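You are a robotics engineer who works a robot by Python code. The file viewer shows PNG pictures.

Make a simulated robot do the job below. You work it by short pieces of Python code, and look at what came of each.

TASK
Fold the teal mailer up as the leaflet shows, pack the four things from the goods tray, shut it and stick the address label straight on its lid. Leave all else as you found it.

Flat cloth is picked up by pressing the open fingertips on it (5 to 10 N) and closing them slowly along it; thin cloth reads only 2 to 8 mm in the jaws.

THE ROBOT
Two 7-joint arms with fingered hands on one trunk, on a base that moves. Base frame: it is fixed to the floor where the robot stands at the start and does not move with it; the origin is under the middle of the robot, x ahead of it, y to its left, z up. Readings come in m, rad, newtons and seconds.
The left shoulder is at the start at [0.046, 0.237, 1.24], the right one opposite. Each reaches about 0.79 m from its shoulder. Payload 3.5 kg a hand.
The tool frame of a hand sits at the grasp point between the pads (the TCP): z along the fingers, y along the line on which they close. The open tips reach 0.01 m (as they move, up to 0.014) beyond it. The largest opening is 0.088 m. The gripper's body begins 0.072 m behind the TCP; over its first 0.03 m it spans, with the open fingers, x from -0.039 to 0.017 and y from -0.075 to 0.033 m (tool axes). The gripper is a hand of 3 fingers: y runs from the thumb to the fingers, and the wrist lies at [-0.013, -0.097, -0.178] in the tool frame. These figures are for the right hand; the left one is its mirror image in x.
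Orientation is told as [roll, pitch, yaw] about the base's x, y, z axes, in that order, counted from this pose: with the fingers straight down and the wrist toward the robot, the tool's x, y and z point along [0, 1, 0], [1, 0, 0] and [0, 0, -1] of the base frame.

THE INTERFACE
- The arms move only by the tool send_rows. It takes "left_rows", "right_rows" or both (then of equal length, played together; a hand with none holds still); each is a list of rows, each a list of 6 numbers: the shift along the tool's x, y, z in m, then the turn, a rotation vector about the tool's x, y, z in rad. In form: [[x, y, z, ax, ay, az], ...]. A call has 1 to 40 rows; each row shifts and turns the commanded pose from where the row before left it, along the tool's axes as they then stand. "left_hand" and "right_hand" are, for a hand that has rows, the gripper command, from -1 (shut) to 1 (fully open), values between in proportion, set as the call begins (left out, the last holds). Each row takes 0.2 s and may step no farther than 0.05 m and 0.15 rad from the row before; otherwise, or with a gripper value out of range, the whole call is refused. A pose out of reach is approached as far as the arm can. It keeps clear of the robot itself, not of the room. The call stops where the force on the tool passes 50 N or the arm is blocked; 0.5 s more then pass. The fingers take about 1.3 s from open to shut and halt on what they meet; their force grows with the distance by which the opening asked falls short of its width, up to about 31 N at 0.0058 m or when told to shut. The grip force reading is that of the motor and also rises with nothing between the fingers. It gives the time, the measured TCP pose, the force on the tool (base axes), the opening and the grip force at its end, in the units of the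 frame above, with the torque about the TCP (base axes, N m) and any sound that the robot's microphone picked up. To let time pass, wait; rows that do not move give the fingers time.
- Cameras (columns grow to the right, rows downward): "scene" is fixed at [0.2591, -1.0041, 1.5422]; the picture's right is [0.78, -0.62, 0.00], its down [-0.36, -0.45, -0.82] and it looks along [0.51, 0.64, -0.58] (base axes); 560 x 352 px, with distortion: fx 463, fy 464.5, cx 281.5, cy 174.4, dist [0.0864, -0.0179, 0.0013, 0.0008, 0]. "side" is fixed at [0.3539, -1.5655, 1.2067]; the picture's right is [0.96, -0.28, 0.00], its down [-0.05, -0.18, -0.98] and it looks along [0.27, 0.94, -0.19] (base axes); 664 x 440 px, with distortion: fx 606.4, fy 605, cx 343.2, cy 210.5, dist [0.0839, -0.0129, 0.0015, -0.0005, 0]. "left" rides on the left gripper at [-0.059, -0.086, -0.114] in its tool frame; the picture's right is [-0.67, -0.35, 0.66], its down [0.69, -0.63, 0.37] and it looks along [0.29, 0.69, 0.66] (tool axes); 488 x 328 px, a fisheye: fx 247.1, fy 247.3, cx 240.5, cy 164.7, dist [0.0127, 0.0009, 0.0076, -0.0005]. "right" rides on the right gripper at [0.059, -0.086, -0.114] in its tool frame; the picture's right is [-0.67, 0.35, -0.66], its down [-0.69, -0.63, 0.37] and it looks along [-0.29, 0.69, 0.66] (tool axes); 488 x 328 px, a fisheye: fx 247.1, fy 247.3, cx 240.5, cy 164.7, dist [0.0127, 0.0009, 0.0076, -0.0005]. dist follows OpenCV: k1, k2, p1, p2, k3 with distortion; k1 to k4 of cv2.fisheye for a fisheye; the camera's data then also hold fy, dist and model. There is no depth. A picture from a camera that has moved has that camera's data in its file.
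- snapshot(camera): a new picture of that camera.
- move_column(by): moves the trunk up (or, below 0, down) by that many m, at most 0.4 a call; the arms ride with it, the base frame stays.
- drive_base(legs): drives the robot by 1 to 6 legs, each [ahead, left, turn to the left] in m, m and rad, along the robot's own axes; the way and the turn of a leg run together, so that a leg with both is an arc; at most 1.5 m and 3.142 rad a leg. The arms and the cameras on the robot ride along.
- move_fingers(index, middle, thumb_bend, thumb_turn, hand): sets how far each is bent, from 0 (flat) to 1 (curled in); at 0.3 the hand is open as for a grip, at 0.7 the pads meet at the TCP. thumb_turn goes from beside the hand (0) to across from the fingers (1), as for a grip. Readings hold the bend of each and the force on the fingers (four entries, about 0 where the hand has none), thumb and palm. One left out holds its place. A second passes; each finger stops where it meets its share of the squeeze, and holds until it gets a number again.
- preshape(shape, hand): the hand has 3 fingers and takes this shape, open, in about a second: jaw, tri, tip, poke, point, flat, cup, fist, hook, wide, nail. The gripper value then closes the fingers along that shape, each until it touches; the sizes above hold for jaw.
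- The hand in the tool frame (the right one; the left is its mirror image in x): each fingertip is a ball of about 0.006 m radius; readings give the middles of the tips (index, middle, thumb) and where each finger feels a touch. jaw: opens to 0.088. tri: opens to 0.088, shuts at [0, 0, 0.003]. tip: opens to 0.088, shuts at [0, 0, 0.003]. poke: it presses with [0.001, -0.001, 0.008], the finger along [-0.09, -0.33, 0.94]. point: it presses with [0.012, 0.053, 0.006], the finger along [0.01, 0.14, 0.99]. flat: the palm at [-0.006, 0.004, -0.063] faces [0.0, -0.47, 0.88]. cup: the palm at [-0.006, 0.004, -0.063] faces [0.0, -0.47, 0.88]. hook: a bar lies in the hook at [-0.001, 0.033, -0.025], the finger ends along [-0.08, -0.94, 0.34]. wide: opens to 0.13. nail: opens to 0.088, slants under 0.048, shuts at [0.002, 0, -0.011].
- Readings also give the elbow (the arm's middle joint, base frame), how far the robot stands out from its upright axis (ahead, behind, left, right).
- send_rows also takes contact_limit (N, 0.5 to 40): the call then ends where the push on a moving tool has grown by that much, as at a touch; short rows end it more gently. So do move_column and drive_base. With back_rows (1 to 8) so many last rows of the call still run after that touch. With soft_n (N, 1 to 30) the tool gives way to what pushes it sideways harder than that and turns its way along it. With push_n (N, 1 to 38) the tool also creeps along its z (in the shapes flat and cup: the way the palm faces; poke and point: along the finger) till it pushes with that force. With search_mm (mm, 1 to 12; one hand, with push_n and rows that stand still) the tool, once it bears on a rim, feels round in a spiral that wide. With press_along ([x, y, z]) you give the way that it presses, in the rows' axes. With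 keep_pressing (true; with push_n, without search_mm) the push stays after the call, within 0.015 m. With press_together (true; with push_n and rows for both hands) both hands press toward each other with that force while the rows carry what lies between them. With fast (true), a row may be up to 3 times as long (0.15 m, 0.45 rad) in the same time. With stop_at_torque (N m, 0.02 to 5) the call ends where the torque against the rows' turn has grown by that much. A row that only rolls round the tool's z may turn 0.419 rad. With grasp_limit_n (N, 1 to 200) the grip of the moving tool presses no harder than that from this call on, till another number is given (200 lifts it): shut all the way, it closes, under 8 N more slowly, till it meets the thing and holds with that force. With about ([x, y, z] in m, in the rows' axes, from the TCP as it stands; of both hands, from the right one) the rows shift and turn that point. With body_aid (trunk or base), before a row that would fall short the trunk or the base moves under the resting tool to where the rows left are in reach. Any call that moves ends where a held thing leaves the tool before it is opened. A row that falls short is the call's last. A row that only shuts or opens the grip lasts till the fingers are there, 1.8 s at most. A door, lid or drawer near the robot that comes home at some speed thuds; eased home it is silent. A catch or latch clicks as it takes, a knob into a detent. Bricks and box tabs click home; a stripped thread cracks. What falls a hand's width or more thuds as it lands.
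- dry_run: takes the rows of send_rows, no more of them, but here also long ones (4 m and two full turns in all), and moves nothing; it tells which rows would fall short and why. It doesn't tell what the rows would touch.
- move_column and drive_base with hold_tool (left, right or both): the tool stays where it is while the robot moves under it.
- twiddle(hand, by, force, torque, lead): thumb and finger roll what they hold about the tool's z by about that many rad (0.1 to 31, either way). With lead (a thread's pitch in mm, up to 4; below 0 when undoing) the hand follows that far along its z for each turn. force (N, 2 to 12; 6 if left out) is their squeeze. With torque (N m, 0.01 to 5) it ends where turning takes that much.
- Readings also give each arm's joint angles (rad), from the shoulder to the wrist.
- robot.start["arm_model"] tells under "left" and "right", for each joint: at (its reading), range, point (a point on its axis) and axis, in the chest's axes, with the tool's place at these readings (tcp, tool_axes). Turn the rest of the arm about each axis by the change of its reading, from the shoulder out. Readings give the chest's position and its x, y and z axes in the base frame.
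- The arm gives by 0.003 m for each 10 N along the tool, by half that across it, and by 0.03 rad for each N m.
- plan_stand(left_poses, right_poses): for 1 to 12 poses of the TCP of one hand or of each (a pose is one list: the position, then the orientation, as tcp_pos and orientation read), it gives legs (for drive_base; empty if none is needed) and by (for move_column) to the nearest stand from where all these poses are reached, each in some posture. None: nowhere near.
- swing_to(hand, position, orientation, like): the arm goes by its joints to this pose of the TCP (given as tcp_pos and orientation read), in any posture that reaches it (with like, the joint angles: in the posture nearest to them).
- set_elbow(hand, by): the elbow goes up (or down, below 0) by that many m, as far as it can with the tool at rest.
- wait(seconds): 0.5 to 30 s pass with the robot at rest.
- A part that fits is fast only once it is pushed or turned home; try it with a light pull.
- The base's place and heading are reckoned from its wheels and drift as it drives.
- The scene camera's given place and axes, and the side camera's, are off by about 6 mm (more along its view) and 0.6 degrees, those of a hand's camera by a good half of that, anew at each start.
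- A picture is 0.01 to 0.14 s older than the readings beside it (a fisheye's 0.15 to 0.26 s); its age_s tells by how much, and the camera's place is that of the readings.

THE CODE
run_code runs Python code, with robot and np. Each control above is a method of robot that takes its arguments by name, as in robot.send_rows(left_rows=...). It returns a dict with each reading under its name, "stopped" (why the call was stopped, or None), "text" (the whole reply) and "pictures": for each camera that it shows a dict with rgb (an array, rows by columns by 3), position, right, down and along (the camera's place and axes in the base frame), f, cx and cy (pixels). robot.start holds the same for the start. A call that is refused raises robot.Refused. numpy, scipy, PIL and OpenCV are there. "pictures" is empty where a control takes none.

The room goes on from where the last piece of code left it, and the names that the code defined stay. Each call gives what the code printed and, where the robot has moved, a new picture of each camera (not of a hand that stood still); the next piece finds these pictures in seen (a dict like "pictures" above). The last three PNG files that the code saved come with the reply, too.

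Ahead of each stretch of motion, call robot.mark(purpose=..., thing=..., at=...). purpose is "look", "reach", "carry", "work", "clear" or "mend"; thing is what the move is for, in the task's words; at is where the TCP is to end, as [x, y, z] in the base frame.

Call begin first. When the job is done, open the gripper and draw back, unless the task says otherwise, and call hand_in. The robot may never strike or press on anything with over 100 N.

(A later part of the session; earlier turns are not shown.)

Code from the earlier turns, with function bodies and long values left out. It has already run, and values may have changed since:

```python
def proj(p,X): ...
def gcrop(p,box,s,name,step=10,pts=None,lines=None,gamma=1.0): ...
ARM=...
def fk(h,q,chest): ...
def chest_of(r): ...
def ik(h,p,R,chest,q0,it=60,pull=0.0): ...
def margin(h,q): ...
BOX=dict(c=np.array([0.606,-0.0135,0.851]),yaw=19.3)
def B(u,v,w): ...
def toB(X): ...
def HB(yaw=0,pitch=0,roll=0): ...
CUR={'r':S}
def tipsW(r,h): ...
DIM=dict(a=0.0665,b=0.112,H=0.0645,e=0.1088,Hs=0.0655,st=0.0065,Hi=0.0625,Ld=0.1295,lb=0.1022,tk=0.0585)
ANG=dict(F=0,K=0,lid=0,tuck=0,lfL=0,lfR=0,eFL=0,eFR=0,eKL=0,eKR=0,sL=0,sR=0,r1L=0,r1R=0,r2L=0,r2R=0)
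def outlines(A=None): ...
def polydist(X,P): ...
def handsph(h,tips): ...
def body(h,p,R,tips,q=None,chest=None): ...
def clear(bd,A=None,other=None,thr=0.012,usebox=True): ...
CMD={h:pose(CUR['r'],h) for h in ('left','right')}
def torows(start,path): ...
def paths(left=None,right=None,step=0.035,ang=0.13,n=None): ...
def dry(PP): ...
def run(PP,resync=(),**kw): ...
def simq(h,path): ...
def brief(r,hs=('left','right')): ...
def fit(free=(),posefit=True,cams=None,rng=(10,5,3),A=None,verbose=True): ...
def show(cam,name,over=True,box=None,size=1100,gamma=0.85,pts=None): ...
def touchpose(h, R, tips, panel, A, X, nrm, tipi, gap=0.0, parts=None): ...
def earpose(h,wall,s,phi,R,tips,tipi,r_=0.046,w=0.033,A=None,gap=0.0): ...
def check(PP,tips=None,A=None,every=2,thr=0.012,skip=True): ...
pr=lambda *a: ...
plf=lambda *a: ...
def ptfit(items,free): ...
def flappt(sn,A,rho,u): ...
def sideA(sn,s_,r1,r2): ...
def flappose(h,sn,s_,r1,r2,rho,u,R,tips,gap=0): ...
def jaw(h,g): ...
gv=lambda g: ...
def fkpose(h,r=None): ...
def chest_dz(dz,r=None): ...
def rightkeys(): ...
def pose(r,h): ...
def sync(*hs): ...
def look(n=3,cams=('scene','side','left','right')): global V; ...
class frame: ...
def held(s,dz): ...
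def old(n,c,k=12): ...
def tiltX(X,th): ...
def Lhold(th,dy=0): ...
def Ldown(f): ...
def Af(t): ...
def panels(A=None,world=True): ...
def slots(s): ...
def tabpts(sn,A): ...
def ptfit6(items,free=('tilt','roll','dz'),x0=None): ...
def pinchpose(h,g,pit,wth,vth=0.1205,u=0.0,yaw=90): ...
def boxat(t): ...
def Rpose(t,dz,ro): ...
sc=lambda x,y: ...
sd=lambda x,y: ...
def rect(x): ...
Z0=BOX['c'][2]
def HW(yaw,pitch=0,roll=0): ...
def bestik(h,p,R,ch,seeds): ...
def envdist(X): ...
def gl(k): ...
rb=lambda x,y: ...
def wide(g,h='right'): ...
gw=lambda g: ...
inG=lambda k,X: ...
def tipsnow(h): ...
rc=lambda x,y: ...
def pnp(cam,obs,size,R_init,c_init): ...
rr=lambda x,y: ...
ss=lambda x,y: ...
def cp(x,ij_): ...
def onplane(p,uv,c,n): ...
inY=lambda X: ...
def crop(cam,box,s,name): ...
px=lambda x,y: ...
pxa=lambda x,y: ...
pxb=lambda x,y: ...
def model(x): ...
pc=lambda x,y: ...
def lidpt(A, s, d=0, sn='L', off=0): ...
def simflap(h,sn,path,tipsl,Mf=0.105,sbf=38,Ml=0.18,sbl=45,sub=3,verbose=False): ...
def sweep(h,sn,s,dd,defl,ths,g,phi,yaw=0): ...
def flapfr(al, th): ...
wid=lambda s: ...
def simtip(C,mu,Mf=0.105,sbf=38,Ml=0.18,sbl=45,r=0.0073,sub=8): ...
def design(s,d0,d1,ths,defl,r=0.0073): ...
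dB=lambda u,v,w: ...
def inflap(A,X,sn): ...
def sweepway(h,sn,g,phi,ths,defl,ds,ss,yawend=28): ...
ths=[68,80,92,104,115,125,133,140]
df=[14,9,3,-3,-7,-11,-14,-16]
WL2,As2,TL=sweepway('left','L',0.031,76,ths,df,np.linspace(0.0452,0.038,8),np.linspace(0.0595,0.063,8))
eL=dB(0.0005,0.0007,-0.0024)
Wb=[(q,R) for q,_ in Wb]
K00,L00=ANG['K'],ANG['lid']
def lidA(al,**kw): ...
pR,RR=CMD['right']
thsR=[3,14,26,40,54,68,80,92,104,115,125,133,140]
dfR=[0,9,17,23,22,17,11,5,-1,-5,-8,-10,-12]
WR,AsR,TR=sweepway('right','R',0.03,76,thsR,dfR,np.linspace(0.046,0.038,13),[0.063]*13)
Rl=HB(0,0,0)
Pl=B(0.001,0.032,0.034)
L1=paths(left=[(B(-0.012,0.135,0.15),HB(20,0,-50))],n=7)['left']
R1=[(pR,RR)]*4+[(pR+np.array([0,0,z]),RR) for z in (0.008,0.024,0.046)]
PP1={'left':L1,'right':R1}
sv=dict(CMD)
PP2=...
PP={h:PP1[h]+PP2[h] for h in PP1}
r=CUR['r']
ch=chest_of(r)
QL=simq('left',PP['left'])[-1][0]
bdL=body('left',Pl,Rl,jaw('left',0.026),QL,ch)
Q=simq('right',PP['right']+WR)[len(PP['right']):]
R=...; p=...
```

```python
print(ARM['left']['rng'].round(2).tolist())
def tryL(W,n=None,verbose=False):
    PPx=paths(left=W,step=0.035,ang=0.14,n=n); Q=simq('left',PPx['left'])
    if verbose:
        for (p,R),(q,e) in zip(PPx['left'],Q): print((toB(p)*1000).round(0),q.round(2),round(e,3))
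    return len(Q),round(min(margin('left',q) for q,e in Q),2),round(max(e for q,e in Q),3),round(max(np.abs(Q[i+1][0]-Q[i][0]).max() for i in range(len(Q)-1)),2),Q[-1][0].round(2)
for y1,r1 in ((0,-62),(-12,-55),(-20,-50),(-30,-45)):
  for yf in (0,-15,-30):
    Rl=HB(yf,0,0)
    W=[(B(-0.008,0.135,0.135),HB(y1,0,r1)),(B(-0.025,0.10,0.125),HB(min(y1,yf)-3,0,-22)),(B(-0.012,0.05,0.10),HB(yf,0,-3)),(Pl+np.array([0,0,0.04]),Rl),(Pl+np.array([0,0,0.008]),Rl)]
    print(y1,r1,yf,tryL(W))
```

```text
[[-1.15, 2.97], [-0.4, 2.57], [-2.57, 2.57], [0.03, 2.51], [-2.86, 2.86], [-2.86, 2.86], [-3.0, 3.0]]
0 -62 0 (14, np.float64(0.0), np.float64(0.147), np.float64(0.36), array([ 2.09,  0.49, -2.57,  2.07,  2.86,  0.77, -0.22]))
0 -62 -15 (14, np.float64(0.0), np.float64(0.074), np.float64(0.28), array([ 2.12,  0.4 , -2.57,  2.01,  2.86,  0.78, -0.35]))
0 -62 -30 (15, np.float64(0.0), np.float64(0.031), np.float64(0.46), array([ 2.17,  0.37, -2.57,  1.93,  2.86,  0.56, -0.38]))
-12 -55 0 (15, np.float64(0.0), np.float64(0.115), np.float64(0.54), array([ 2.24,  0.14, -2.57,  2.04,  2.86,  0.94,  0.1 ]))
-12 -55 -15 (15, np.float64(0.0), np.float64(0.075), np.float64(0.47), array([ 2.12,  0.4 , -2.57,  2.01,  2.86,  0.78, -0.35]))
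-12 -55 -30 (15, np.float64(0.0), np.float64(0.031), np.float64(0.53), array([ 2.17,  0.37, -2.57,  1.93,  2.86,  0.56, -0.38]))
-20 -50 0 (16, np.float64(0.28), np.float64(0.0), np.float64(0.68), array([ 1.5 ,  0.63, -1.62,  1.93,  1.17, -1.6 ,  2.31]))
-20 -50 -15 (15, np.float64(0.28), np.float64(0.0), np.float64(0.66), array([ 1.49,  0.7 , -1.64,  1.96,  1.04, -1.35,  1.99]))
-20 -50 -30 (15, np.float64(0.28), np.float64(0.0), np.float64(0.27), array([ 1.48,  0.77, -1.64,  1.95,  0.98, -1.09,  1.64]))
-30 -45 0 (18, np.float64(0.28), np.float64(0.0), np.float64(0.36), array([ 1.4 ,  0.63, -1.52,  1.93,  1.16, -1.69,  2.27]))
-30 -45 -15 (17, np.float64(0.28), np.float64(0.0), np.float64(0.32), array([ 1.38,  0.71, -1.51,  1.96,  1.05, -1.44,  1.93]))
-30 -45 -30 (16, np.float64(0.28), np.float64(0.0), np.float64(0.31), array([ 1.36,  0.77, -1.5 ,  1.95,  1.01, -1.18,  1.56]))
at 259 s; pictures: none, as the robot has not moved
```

```python
def tuckfr(A):
    AA={**ANG,**A}; k=np.radians(AA['K']); a=k+np.radians(AA['lid']); t=a+np.radians(AA['tuck'])
    h0=np.array([DIM['a']+DIM['H']*np.cos(k),0,0.001+DIM['H']*np.sin(k)]); e=np.array([np.cos(a),0,np.sin(a)]); c=h0+DIM['Ld']*e
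    return c,e,np.array([np.sin(a),0,-np.cos(a)]),np.array([np.cos(t),0,np.sin(t)]),np.array([np.sin(t),0,-np.cos(t)]),np.degrees(t)
def tuckpinch(A,v,d=0.037,yaw=0,lag=0):
    c,e,nl,t,nt,ang=tuckfr(A); return (B(*(c+d*t+[0,v,0])),HB(yaw,-(ang-90)+lag,0))
Rl=HB(-12,0,0)
W=[(B(-0.008,0.135,0.135),HB(-28,0,-46)),(B(-0.025,0.10,0.125),HB(-30,0,-22)),(B(-0.012,0.05,0.10),HB(-16,0,-3)),(Pl+np.array([0,0,0.04]),Rl),(Pl+np.array([0,0,0.008]),Rl)]
PPx=paths(left=W,step=0.035,ang=0.14); dry(PPx); q=simq('left',PPx['left'])[-1][0]
for v in (0.0,-0.04):
  qq=q.copy()
  seq=[(B(0.0,0.02,0.10),HB(-5,0,0)),(B(0.0,v,0.18),HB(0,0,0)),(B(0.02,v,0.27),HB(0,0,0))]+[tuckpinch(lidA(al,tuck=th),v) for al,th in ((0,2),(-4,20),(-8,40),(-12,60),(-15,80),(-15,100),(-15,110))]
  for p,R in seq:
    for rep in range(3): qq,e=ik('left',p,R,ch,qq,it=40,pull=0.03)
    print(v,(toB(p)*1000).round(0),qq.round(2),round(margin('left',qq),2),round(e,3),fk('left',qq,ch)[2][3].round(2))
```

```text
left hand would fall short: row 14, 15, 16 (row 14: the arm would meet the other arm; short by 0.012 m and 0.07 rad; the last pose is in reach with the trunk moved by -0.1 m; with body_aid the robot looks for a place from which the rows are in reach)
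left fingertips at the last pose, as now bent (base frame): [[0.623, 0.01, 0.878], [0.624, 0.024, 0.878], [0.582, 0.017, 0.879]]
0.0 [ -0.  20. 100.] [ 1.51  0.67 -1.45  1.99  1.3  -1.7   2.18] 0.53 0.0 [0.45 0.29 1.17]
0.0 [  0.   0. 180.] [ 1.73  0.65 -1.4   1.96  1.59 -1.82  2.3 ] 0.55 0.0 [0.46 0.26 1.24]
0.0 [ 20.  -0. 270.] [ 1.91  0.71 -1.36  1.84  1.81 -1.8   2.14] 0.67 0.0 [0.45 0.26 1.3 ]
0.0 [ 93.   0. 230.] [ 1.78  0.6  -1.32  1.51  1.7  -1.69  1.84] 1.0 0.0 [0.47 0.25 1.25]
0.0 [ 95.  -0. 228.] [ 1.76  0.64 -1.38  1.71  1.41 -1.68  2.04] 0.81 0.0 [0.46 0.26 1.25]
0.0 [ 94.  -0. 223.] [ 1.67  0.63 -1.41  1.86  1.09 -1.82  2.27] 0.65 0.0 [0.46 0.26 1.22]
0.0 [ 94.   0. 215.] [ 1.46  0.57 -1.36  1.93  0.69 -2.    2.33] 0.59 0.0 [0.46 0.27 1.15]
0.0 [ 94.  -0. 204.] [ 1.24  0.5  -1.35  1.88  0.16 -1.99  2.28] 0.63 0.0 [0.44 0.26 1.08]
0.0 [ 89.   0. 192.] [ 1.06  0.42 -1.38  1.7  -0.42 -1.9   2.33] 0.67 0.0 [0.42 0.25 1.02]
0.0 [ 88.  -0. 186.] [ 0.95  0.35 -1.31  1.54 -0.76 -1.81  2.38] 0.62 0.0 [0.4  0.24 0.99]
-0.04 [ -0.  20. 100.] [ 1.51  0.67 -1.45  1.99  1.3  -1.7   2.18] 0.53 0.0 [0.45 0.29 1.17]
-0.04 [ -0. -40. 180.] [ 1.76  0.52 -1.41  1.85  1.61 -1.84  2.32] 0.67 0.0 [0.47 0.23 1.24]
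-0.04 [ 20. -40. 270.] [ 1.94  0.58 -1.36  1.73  1.82 -1.82  2.16] 0.78 0.0 [0.46 0.22 1.3 ]
-0.04 [ 93. -40. 230.] [ 1.8   0.47 -1.32  1.39  1.7  -1.71  1.85] 0.88 0.0 [0.47 0.21 1.25]
-0.04 [ 95. -40. 228.] [ 1.79  0.51 -1.39  1.59  1.43 -1.7   2.06] 0.91 0.0 [0.47 0.22 1.25]
-0.04 [ 94. -40. 223.] [ 1.72  0.5  -1.43  1.75  1.12 -1.84  2.3 ] 0.71 0.0 [0.48 0.22 1.22]
-0.04 [ 94. -40. 215.] [ 1.52  0.45 -1.39  1.81  0.74 -2.03  2.37] 0.63 0.0 [0.47 0.23 1.16]
-0.04 [ 94. -40. 204.] [ 1.3   0.37 -1.38  1.76  0.21 -2.03  2.32] 0.68 0.0 [0.46 0.22 1.09]
-0.04 [ 89. -40. 192.] [ 1.12  0.3  -1.4   1.58 -0.37 -1.94  2.36] 0.64 0.0 [0.43 0.21 1.03]
-0.04 [ 88. -40. 186.] [ 1.    0.23 -1.34  1.42 -0.72 -1.85  2.4 ] 0.61 0.0 [0.41 0.2  1.  ]
at 259 s; pictures: scene, side
```

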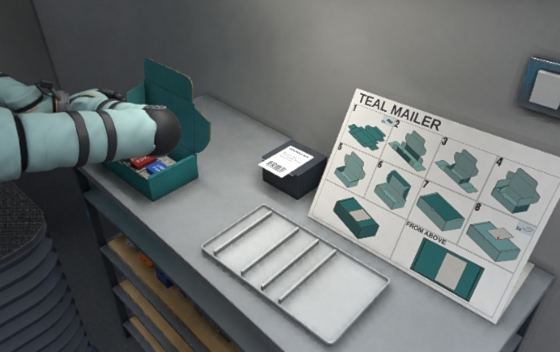

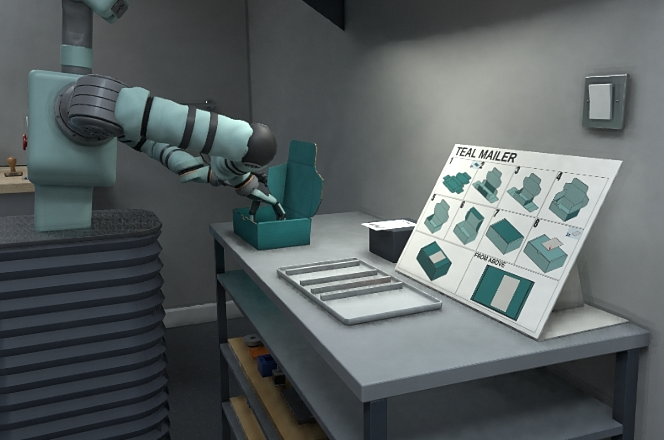

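```python
L1=paths(left=[(B(0.002,0.132,0.135),HB(8,0,-68)),(B(-0.008,0.135,0.135),HB(-28,0,-46))],ang=0.135)['left']; n1=len(L1); print(n1)
R1=[(pR,RR)]*4+[(pR+np.array([0,0,z]),RR) for z in (0.007,0.022,0.044)]+[(B(0.0,0.028,0.092),HB(0,0,1)),(B(-0.003,0.006,0.107),HB(0,0,4)),(B(-0.006,-0.025,0.115),HB(0,0,10))][:n1-7]
PP1={'left':L1,'right':R1}; print(len(R1))
sv=dict(CMD); CMD['left'],CMD['right']=L1[-1],R1[-1]
PP2=paths(left=[(B(-0.022,0.105,0.128),HB(-30,0,-24)),(B(-0.012,0.05,0.10),HB(-16,0,-3)),(Pl+np.array([0,0,0.04]),Rl),(Pl+np.array([0,0,0.008]),Rl)],
          right=[(B(-0.008,-0.09,0.122),HB(0,0,26)),(B(0.018,-0.185,0.13),HB(0,0,55)),(WR[0][0]+dB(0.006,-0.028,0),HB(0,0,73)),(WR[0][0]+dB(0.006,-0.016,0),WR[0][1])],step=0.035,ang=0.13)
CMD.update(sv)
PP={h:PP1[h]+PP2[h] for h in PP1}; print(len(PP2['left']))
check(PP,tips={'left':jaw('left',0.026),'right':wide(0.05)},every=2,thr=0.018); dry(PP)
QL=simq('left',PP['left'])[-1][0]; bdL=body('left',Pl,Rl,jaw('left',0.026),QL,ch)
for A in AsR[2:7]: print(clear(bdL,A,None,0.02))
```

```text
9
9
10
0 left m0.27 e0.000 
0 right m0.76 e0.000 middle3~base:11 index3~base:12 thumb2~base:12 middle3~table:13 index3~table:14 thumb2~table:14 middle1~K:16 middle2~K:16 middle3~K:18
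2 left m0.34 e0.000 
2 right m0.77 e0.000 middle3~base:11 index3~base:12 thumb2~base:12 middle3~table:13 index3~table:14 thumb2~table:14 middle1~K:16 middle2~K:16 middle3~K:18
4 left m0.41 e0.000 
4 right m0.76 e0.000 middle1~K:17 middle2~K:17 middle1~lid:18 middle2~lid:18
6 left m0.50 e0.000 
6 right m0.70 e0.000 
8 left m0.61 e0.000 
8 right m0.54 e0.000 
10 left m0.47 e0.000 index1~lfL:11 index2~lfL:11 index3~lfL:15 middle2~lfL:15 middle3~lfL:15 middle1~lfL:17
10 right m0.32 e0.000 
12 left m0.38 e0.000 middle1~lfL:-2 middle2~lfL:-2 middle3~lfL:9 index1~lfL:13 index2~lfL:13
12 right m0.28 e0.000 
14 left m0.34 e0.000 middle1~lfL:9 middle2~lfL:13 palm~lfL:14
14 right m0.40 e0.000 
16 left m0.42 e0.000 
16 right m0.63 e0.000 
18 left m0.56 e0.000 
18 right m0.62 e0.000 index3~lfR:15 middle3~lfR:17
every row is in reach
left fingertips at the last pose, as now bent (base frame): [[0.623, 0.01, 0.878], [0.624, 0.024, 0.878], [0.582, 0.018, 0.879]]
right fingertips at the last pose, as now bent (base frame): [[0.732, -0.161, 0.968], [0.733, -0.164, 0.954], [0.67, -0.171, 0.964]]
middle1~K:15 middle2~K:15 middle1~lid:16 middle2~lid:16
middle1~K:13 middle1~lid:13 middle2~K:13 middle2~lid:13 palm~lid:20
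middle1~K:13 middle1~lid:13 middle2~K:13 middle2~lid:13
middle1~K:15 middle2~K:15 middle1~lid:16 middle2~lid:16
middle1~K:18 middle2~K:18 middle1~lid:19 middle2~lid:19
at 259 s; pictures: scene, side
```

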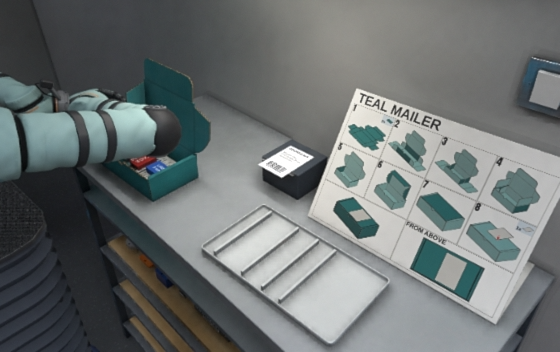

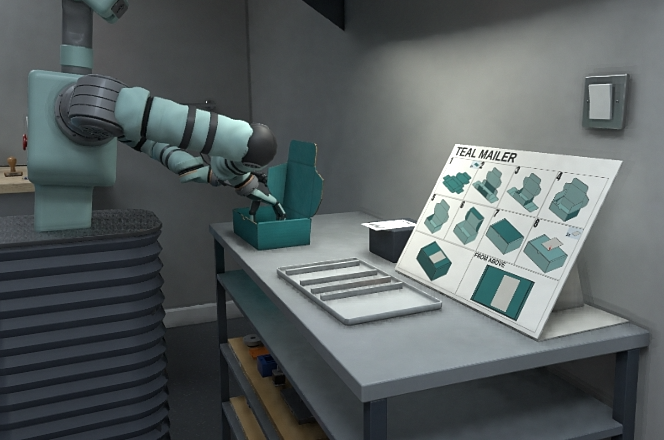

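```python
L1=paths(left=[(B(-0.002,0.132,0.135),HB(8,0,-68)),(B(-0.026,0.132,0.135),HB(-28,0,-46))],ang=0.135,n=9)['left']
PP1={'left':L1,'right':R1}
WL_=[(B(-0.04,0.10,0.128),HB(-30,0,-24)),(B(-0.024,0.046,0.10),HB(-16,0,-3)),(Pl+np.array([0,0,0.04]),Rl),(Pl+np.array([0,0,0.008]),Rl)]
WR_=[(B(-0.008,-0.09,0.122),HB(0,0,26)),(B(0.018,-0.185,0.13),HB(0,0,55)),(WR[0][0]+dB(0.006,-0.028,0),HB(0,0,73)),(WR[0][0]+dB(0.006,-0.017,0),WR[0][1])]
sv=dict(CMD); CMD['left'],CMD['right']=L1[-1],R1[-1]; PP2=paths(left=WL_,right=WR_,n=11); CMD.update(sv)
PP={h:PP1[h]+PP2[h] for h in PP1}
import io,contextlib
buf=io.StringIO()
with contextlib.redirect_stdout(buf): check(PP,tips={'left':jaw('left',0.026),'right':wide(0.05)},every=1,thr=0.010); dry(PP)
print(buf.getvalue())
ok='every row is in reach' in buf.getvalue() and '~lfL' not in buf.getvalue() and '~other' not in buf.getvalue()
if ok:
    robot.mark(purpose='clear',thing='red tags box',at=[float(x) for x in R1[-1][0]])
    r=run(PP1,resync=('right',),right_hand=gw(0.066))
    robot.mark(purpose='reach',thing="lid's right side flap (left hand: hold the mailer)",at=[float(x) for x in WR[0][0]])
    PP2=paths(left=WL_,right=WR_,n=11)
    r=run(PP2,right_hand=gw(0.031),left_hand=gv(0.026))
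```

```text
0 left m0.27 e0.000 
0 right m0.76 e0.000 
1 left m0.29 e0.000 
1 right m0.77 e0.000 
2 left m0.32 e0.000 
2 right m0.77 e0.000 
3 left m0.35 e0.000 
3 right m0.77 e0.000 
4 left m0.38 e0.000 
4 right m0.76 e0.000 
5 left m0.42 e0.000 
5 right m0.73 e0.000 
6 left m0.45 e0.000 
6 right m0.70 e0.000 
7 left m0.49 e0.000 
7 right m0.64 e0.000 
8 left m0.53 e0.000 
8 right m0.54 e0.000 
9 left m0.46 e0.000 
9 right m0.41 e0.000 
10 left m0.41 e0.000 
10 right m0.33 e0.000 
11 left m0.36 e0.000 
11 right m0.28 e0.000 
12 left m0.33 e0.000 
12 right m0.27 e0.000 
13 left m0.29 e0.000 
13 right m0.30 e0.000 
14 left m0.28 e0.000 
14 right m0.35 e0.000 
15 left m0.30 e0.000 
15 right m0.43 e0.000 
16 left m0.34 e0.000 
16 right m0.52 e0.000 
17 left m0.43 e0.000 
17 right m0.66 e0.000 
18 left m0.52 e0.000 
18 right m0.65 e0.000 
19 left m0.56 e0.000 
19 right m0.62 e0.000 
every row is in reach
left fingertips at the last pose, as now bent (base frame): [[0.623, 0.01, 0.878], [0.624, 0.023, 0.878], [0.582, 0.017, 0.879]]
right fingertips at the last pose, as now bent (base frame): [[0.732, -0.162, 0.968], [0.733, -0.165, 0.954], [0.67, -0.172, 0.963]]

t 261.4 stopped: None
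  left box [-24.8 133.2 133.3] err [ 1.2  1.2 -1.7] 0.4 Fbox [-1.6  0.2  0.4] open 0.0309 ff [0.0, 0.0, 0.0, 0.1, 0.1, 0.0] q [1.26, 1.36, -1.452, 1.991, 2.461, -0.415, 0.112] elb [0.3108, 0.4404, 1.1947]
    tips box [[-8.2, 117.9, 134.2], [-4.6, 127.1, 124.1], [-43.5, 141.8, 131.8]] bend [0.57, 0.57, 0.56, 1.0]
  right box [ -5.    6.8 100.2] err [0. 0. 0.] 0.0 Fbox [-0.5 -0.   0.8] open 0.0661 ff [0.0, 0.0, 0.0, 0.0, 0.0, 0.0] q [1.445, 0.616, -1.372, 1.986, 1.312, -1.803, 2.299] elb [0.5433, -0.3327, 1.1528]
    tips box [[33.7, 12.3, 97.5], [33.8, -1.3, 95.4], [-45.2, 7.1, 97.7]] bend [0.4, 0.4, 0.4, 0.98]
t 265.1 stopped: None
  left box [ 1.9 33.6 39.3] err [ 0.9  1.6 -2.7] 0.5 Fbox [ 0.   0.8 -0.1] open 0.0235 ff [0.0, 0.0, 0.0, 0.0, 0.0, 0.0] q [1.705, 0.663, -1.868, 1.965, 1.049, -1.234, 2.196] elb [0.4609, 0.2735, 1.2184]
    tips box [[19.7, 25.0, 34.9], [22.2, 38.4, 34.4], [-17.3, 37.2, 35.5]] bend [0.58, 0.58, 0.59, 1.0]
  right box [  74.1 -165.4  129. ] err [ 0.2  2.6 -0.5] 0.3 Fbox [-0.6  0.1 -1.1] open 0.0307 ff [0.0, 0.0, 0.1, 0.1, 0.0, 0.0] q [1.302, 1.26, -1.765, 1.705, 1.0, 0.581, 1.564] elb [0.4657, -0.509, 1.183]
    tips box [[94.3, -161.1, 132.7], [96.1, -165.3, 119.3], [52.0, -162.9, 128.8]] bend [0.56, 0.56, 0.56, 1.0]
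at 265 s; pictures: scene, right, left, side
```

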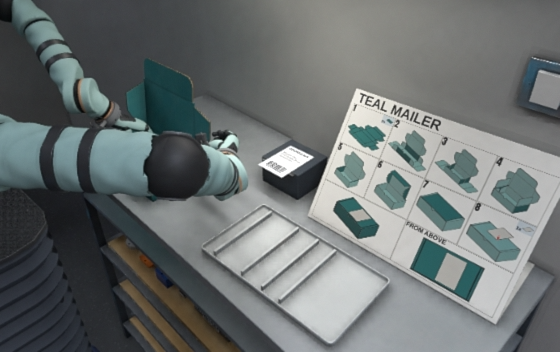

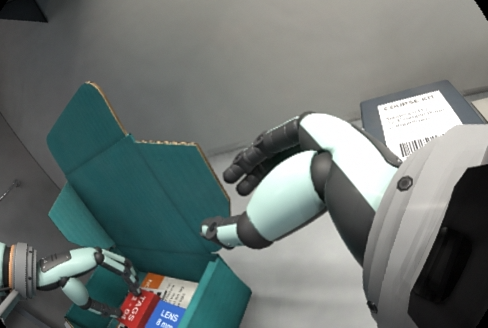

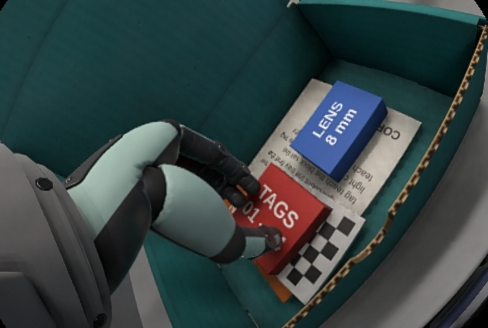

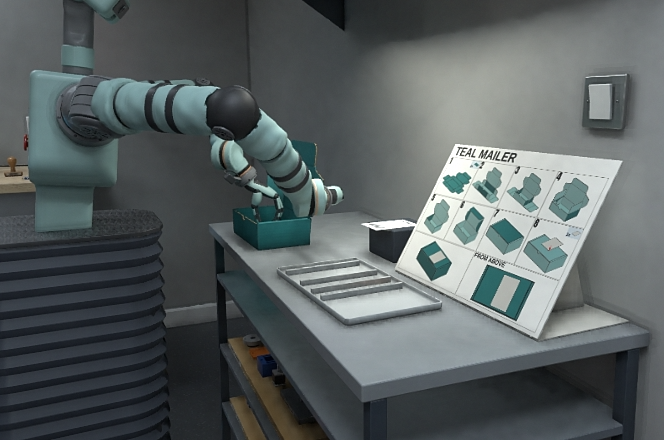

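```python
robot.mark(purpose='work',thing='teal mailer, hold it down',at=[float(x) for x in Pl])
p,R=CMD['left']
r=run({'left':[(p-[0,0,0.002],R)]+[(p-[0,0,0.0035],R)]*5},resync=('left',),push_n=15,keep_pressing=True); brief(r,('right',))
V=look(3); Vlab1=dict(V)
fit(free=('K','lid','lfR','lfL'),rng=(6,3))
show('right','/tmp/a.png',box=(0,60,330,328)); show('left','/tmp/b.png')
print(inflap({},tipsW(CUR['r'],'right'),'R').tolist())
```

```text
t 266.6 stopped: None
  left box [ 3.9 31.5 34.5] err [0. 0. 0.] 0.0 Fbox [ 0.7  0.8 14.6] open 0.0264 ff [7.7, 0.9, 0.0, 0.0, 5.3, 0.1] q [1.686, 0.658, -1.866, 1.953, 1.028, -1.234, 2.197] elb [0.4639, 0.2737, 1.213]
    tips box [[21.3, 22.2, 31.2], [24.5, 37.0, 31.0], [-15.2, 35.0, 32.3]] bend [0.58, 0.58, 0.58, 1.0]
  > left_touch: [[-0.0084, 0.019, 0.0101], [0.007, 0.0174, 0.0105], [-0.0026, -0.0229, 0.0096]]
t 266.6 stopped: None
  right box [  74.8 -168.2  128.8] err [ 0.9 -0.2 -0.8] 0.3 Fbox [ 0.6  0.6 -0.2] open 0.0307 ff [0.1, 0.0, 0.0, 0.1, 0.1, 0.0] q [1.302, 1.258, -1.768, 1.7, 0.997, 0.585, 1.567] elb [0.4632, -0.5079, 1.1829]
    tips box [[94.9, -163.9, 132.4], [96.8, -168.1, 119.1], [52.7, -165.6, 128.5]] bend [0.56, 0.56, 0.56, 1.0]
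  > left_touch: [[-0.0084, 0.019, 0.0101], [0.007, 0.0174, 0.0105], [-0.0026, -0.0229, 0.0096]]
fit [ 0.6076 -0.0186  0.8407] 8.89 {'K': (np.float64(84.5), np.float64(0.6)), 'lid': (np.float64(-1.5), np.float64(0.8)), 'lfR': (np.float64(0.8), np.float64(0.8)), 'lfL': (np.float64(92.9), np.float64(2.3))} n [('scene', 79), ('side', 258), ('left', 68), ('right', 126)] rms 0.59
/tmp/a.png right (0, 60, 330, 328) 3.333
/tmp/b.png left (0, 0, 488, 328) 2.254
[[69.1, 59.1, 11.6], [56.0, 63.3, 15.1], [60.0, 61.0, -29.8]]
at 267 s; pictures: scene, left, side, a.png, b.png
```

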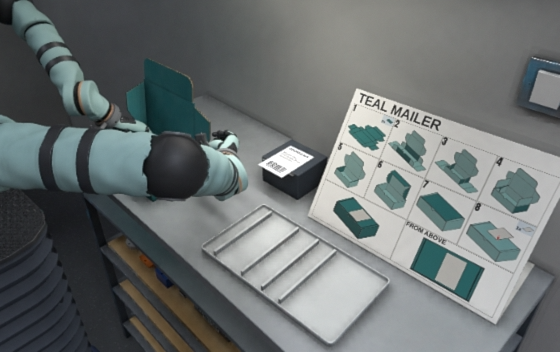

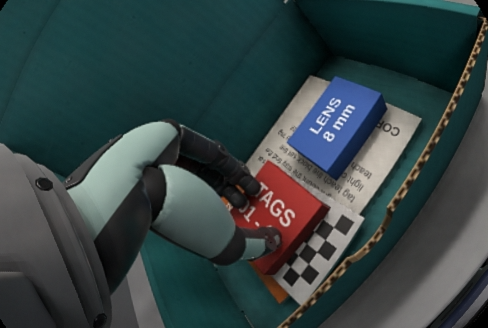

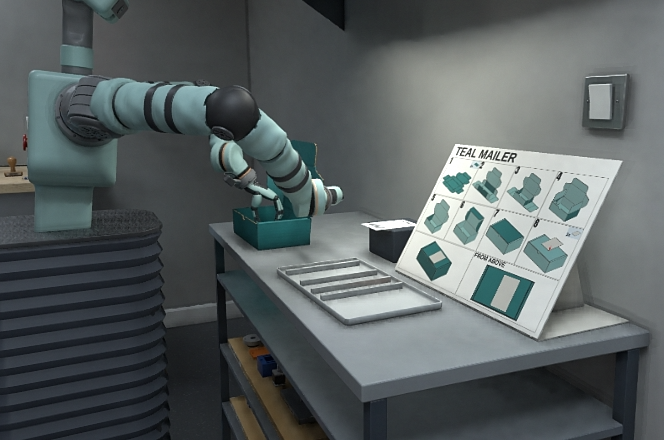

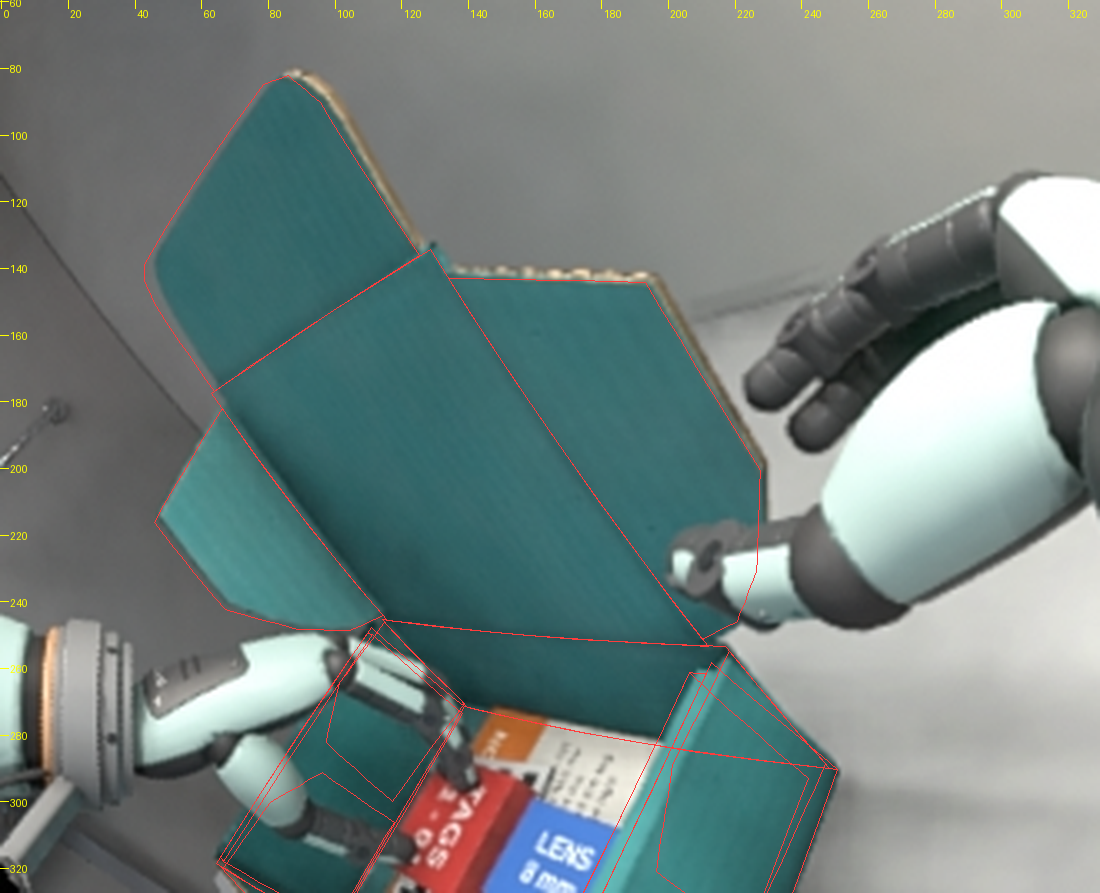

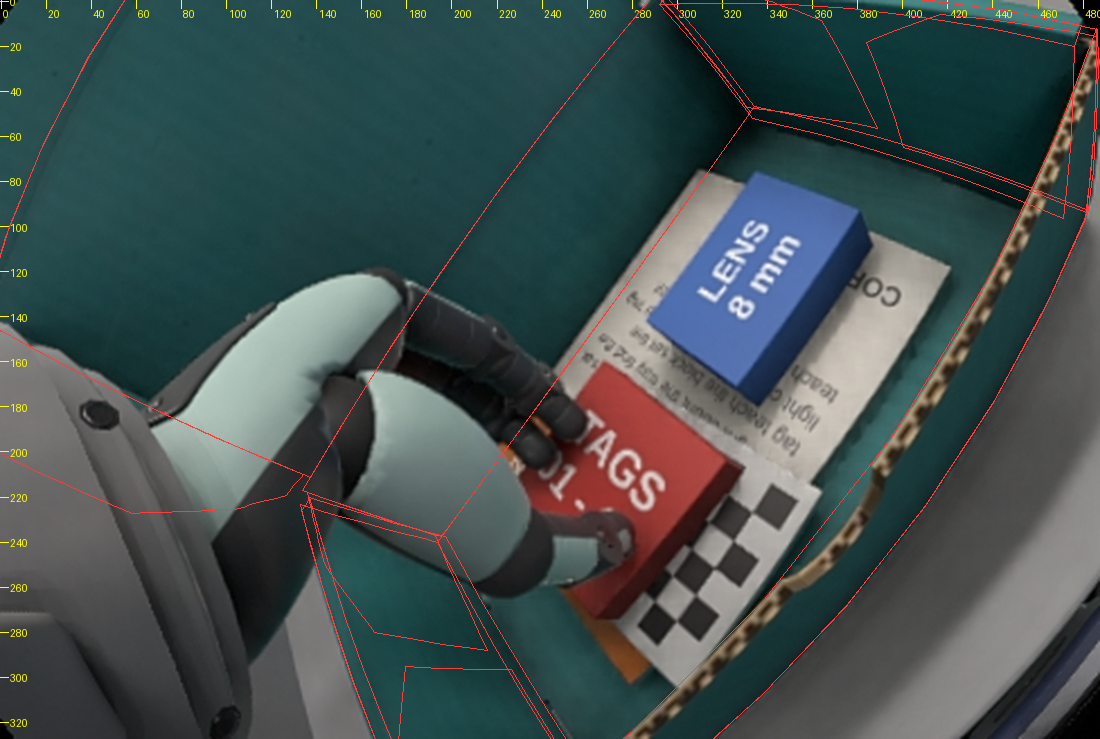

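```python
K00,L00=83.0,0.2; ANG.update(K=K00,lid=L00,lfL=95)
thsR=[2,14,26,40,54,68,80,92,104,115,125,134,142]; dfR=[0,8,15,20,20,16,11,5,0,-4,-7,-9,-11]
WR,AsR,TR=sweepway('right','R',0.031,76,thsR,dfR,np.linspace(0.045,0.038,13),[0.064]*13)
pm,_=pose(CUR['r'],'right'); eR=0.5*(pm-CMD['right'][0])
PP={'right':[(WR[0][0]-eR+dB(0.005,-0.005,0),WR[0][1])]+[(p-eR,R) for p,R in WR]}
robot.mark(purpose='work',thing="fold the lid's right side flap in",at=[float(x) for x in WR[-1][0]])
r=run(PP); brief(r,('left',))
V=look(3)
ANG.update(AsR[-1])
fit(free=('K','lid'),rng=(14,8,4))
show('right','/tmp/a.png',box=(0,20,330,328)); show('left','/tmp/b.png')
for th in (136,142): print(inflap({'lfR':th},tipsW(CUR['r'],'right'),'R').tolist())
```

```text
t 269.7 stopped: None
  right box [ 45.4 -70.8 136.9] err [-2.6 -2.1 -0.9] 0.5 Fbox [-2.9 -3.9  2.5] open 0.0306 ff [5.7, 0.2, 0.1, 0.0, 0.0, 0.0] q [1.239, 1.054, -1.655, 2.133, 2.337, 1.155, -0.058] elb [0.4937, -0.4684, 1.1454]
    tips box [[65.2, -76.4, 140.5], [64.3, -80.8, 126.9], [27.1, -58.2, 136.7]] bend [0.56, 0.56, 0.56, 1.0]
  > left_touch: [[-0.0082, 0.0199, 0.0099], -, [-0.0029, -0.0223, 0.0105]]
  > right_touch: [[0.0024, 0.0228, 0.0093], -, -]
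t 269.7 stopped: None
  left box [ 2.1 35.8 34.4] err [-1.1  0.7 -0.1] 0.2 Fbox [ 1.8  1.5 15.6] open 0.0258 ff [10.0, 0.0, 0.1, 0.0, 5.7, 0.0] q [1.681, 0.653, -1.866, 1.944, 1.023, -1.229, 2.194] elb [0.4623, 0.2708, 1.2123]
    tips box [[19.3, 26.2, 31.1], [22.7, 40.9, 31.0], [-17.0, 39.5, 32.2]] bend [0.58, 0.59, 0.58, 1.0]
  > left_touch: [[-0.0082, 0.0199, 0.0099], -, [-0.0029, -0.0223, 0.0105]]
  > right_touch: [[0.0024, 0.0228, 0.0093], -, -]
fit [ 0.6065 -0.0166  0.8407] 8.81 {'K': (np.float64(83.5), np.float64(0.5)), 'lid': (np.float64(-12.4), np.float64(0.7))} n [('scene', 89), ('side', 323), ('left', 70), ('right', 104)] rms 0.55
/tmp/a.png right (0, 20, 330, 328) 3.333
/tmp/b.png left (0, 0, 488, 328) 2.254
[[68.9, 39.0, 6.2], [55.7, 33.5, 6.7], [52.9, 76.4, 18.6]]
[[68.9, 38.2, 10.3], [55.7, 32.6, 10.2], [52.9, 74.0, 26.5]]
at 270 s; pictures: scene, right, side, a.png, b.png
```

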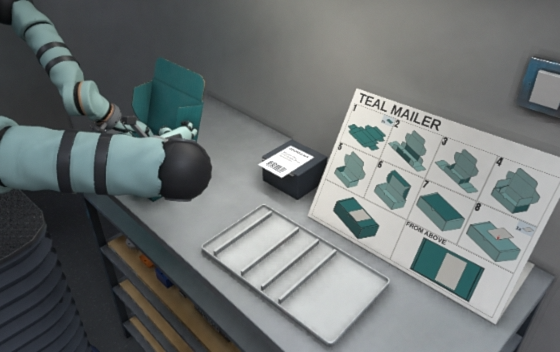

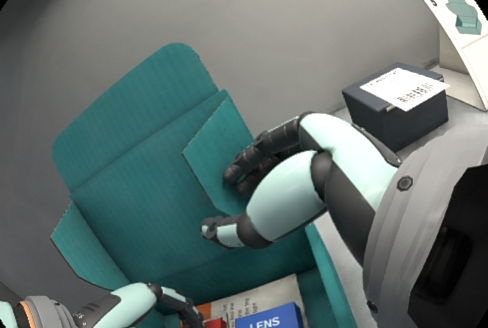

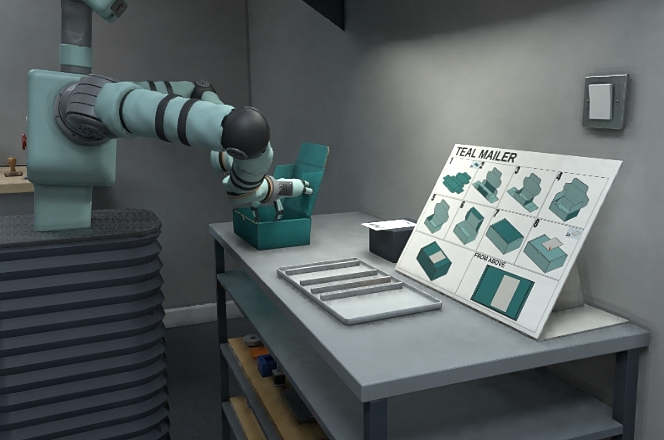

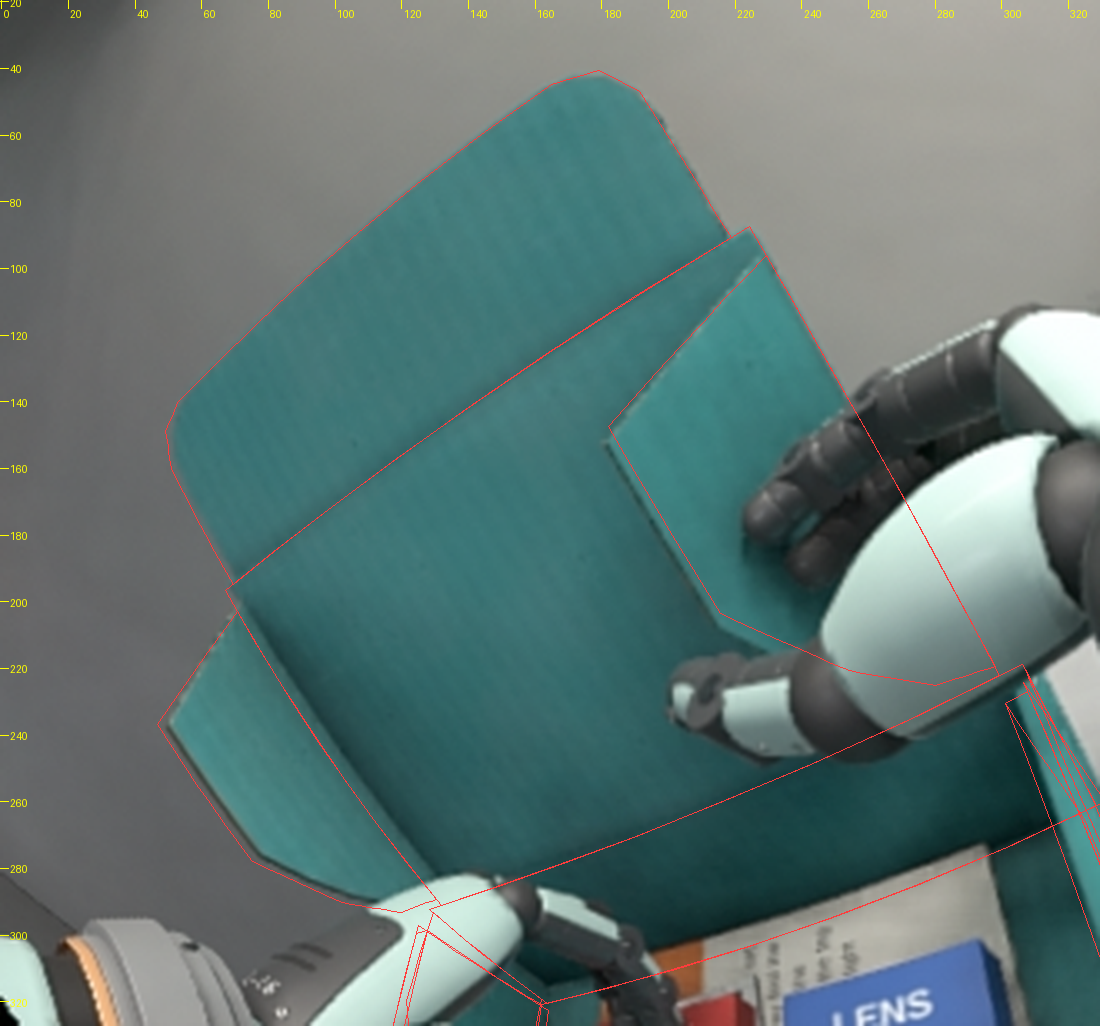

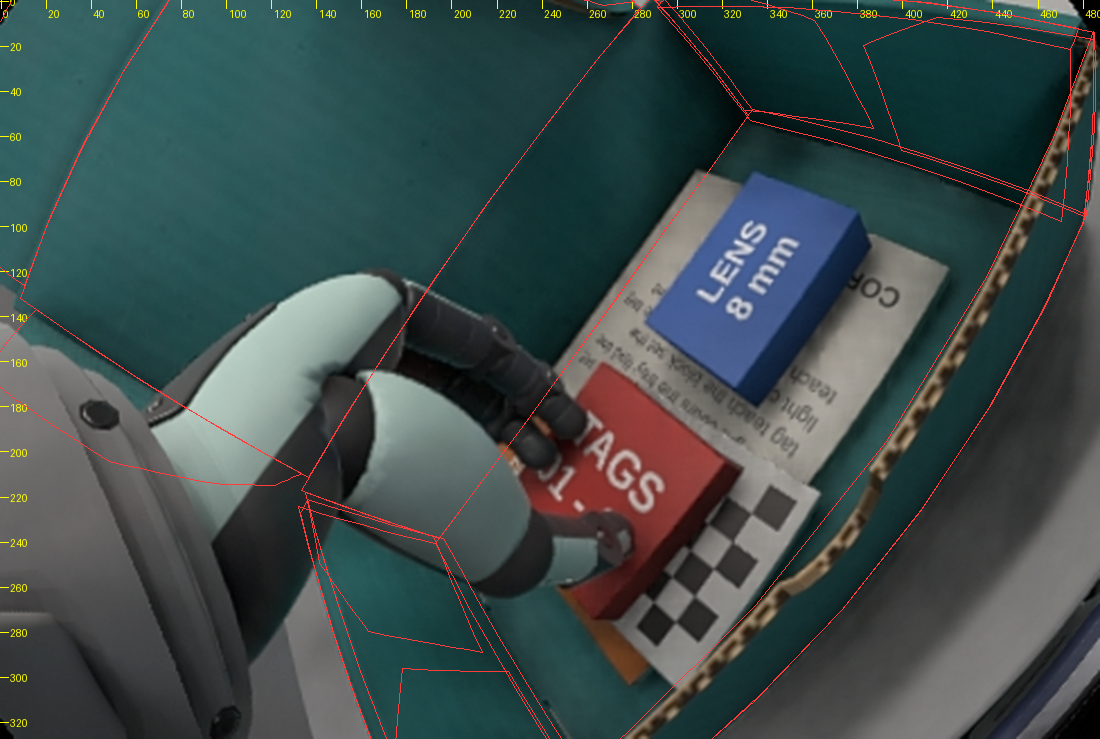

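```python
Vlab2=dict(V)
p,R=CMD['right']; pm,_=pose(CUR['r'],'right')
Wb,Ab,_=sweepway('right','R',0.031,76,[125,108,92,80],[-7,-3,0,0],[0.039,0.040,0.041,0.041],[0.064]*4)
PP={'right':[(p+dB(0.0025,0.0032,0),R)]*2+[(q+dB(0,-0.003,0.001),R) for q,_ in Wb]}
r=run(PP); brief(r,('left',))
V=look(3); Vlab3=dict(V)
ANG.update(lidA(0,lfR=97))
fit(free=('K','lid'),rng=(10,6,3))
gcrop(V['right'],(0,20,330,328),3.3,'/tmp/a.png',step=20,lines=outlines())
for th in (88,92,96,100,104): print(th,proj(V['right'],[lidpt({'lfR':th},0.104,0.055,'R'),lidpt({'lfR':th},0.058,0.055,'R'),lidpt({'lfL':th},0.104,0.055,'L'),lidpt({'lfL':th},0.058,0.055,'L')]).round(1).tolist())
gcrop(V['right'],(0,80,230,310),4.7,'/tmp/b.png')
```

```text
t 272.1 stopped: None
  right box [  23.7 -119.9  137.4] err [1.9 0.5 0.4] 0.5 Fbox [ 0.5  0.4 -0.7] open 0.031 ff [0.0, 0.1, 0.0, 0.1, 0.0, 0.1] q [1.169, 1.222, -1.66, 2.225, 2.239, 1.087, 0.024] elb [0.4603, -0.5115, 1.1578]
    tips box [[45.4, -126.5, 141.6], [42.6, -129.9, 127.4], [5.2, -108.8, 137.2]] bend [0.56, 0.56, 0.56, 1.0]
  > left_touch: [[-0.008, 0.0198, 0.0097], [0.007, 0.0183, 0.01], [-0.0036, -0.0218, 0.0098]]
t 272.1 stopped: None
  left box [ 3.3 32.5 34.9] err [-0.7 -0.4  0.4] 0.2 Fbox [ 0.9  0.1 14.3] open 0.0268 ff [3.3, 2.5, 0.1, 0.0, 9.3, 0.0] q [1.681, 0.653, -1.864, 1.944, 1.028, -1.227, 2.19] elb [0.4622, 0.2725, 1.2133]
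    tips box [[20.6, 23.0, 31.6], [24.2, 38.4, 31.9], [-14.8, 36.3, 32.3]] bend [0.58, 0.58, 0.58, 1.0]
  > left_touch: [[-0.008, 0.0198, 0.0097], [0.007, 0.0183, 0.01], [-0.0036, -0.0218, 0.0098]]
fit [ 0.609  -0.0175  0.8407] 10.01 {'K': (np.float64(84.3), np.float64(0.6)), 'lid': (np.float64(-2.0), np.float64(0.9))} n [('scene', 100), ('side', 275), ('left', 93), ('right', 120)] rms 0.54
88 [[176.4, 158.1], [215.2, 211.8], [31.1, 255.7], [60.4, 285.8]]
92 [[171.7, 161.0], [210.6, 214.2], [32.4, 254.8], [61.9, 285.2]]
96 [[167.2, 163.8], [206.2, 216.3], [33.9, 253.6], [63.6, 284.3]]
100 [[162.9, 166.3], [201.8, 218.1], [35.5, 252.3], [65.4, 283.2]]
104 [[158.9, 168.5], [197.7, 219.7], [37.3, 250.8], [67.4, 282.0]]
at 272 s; pictures: scene, right, side, a.png, b.png
```

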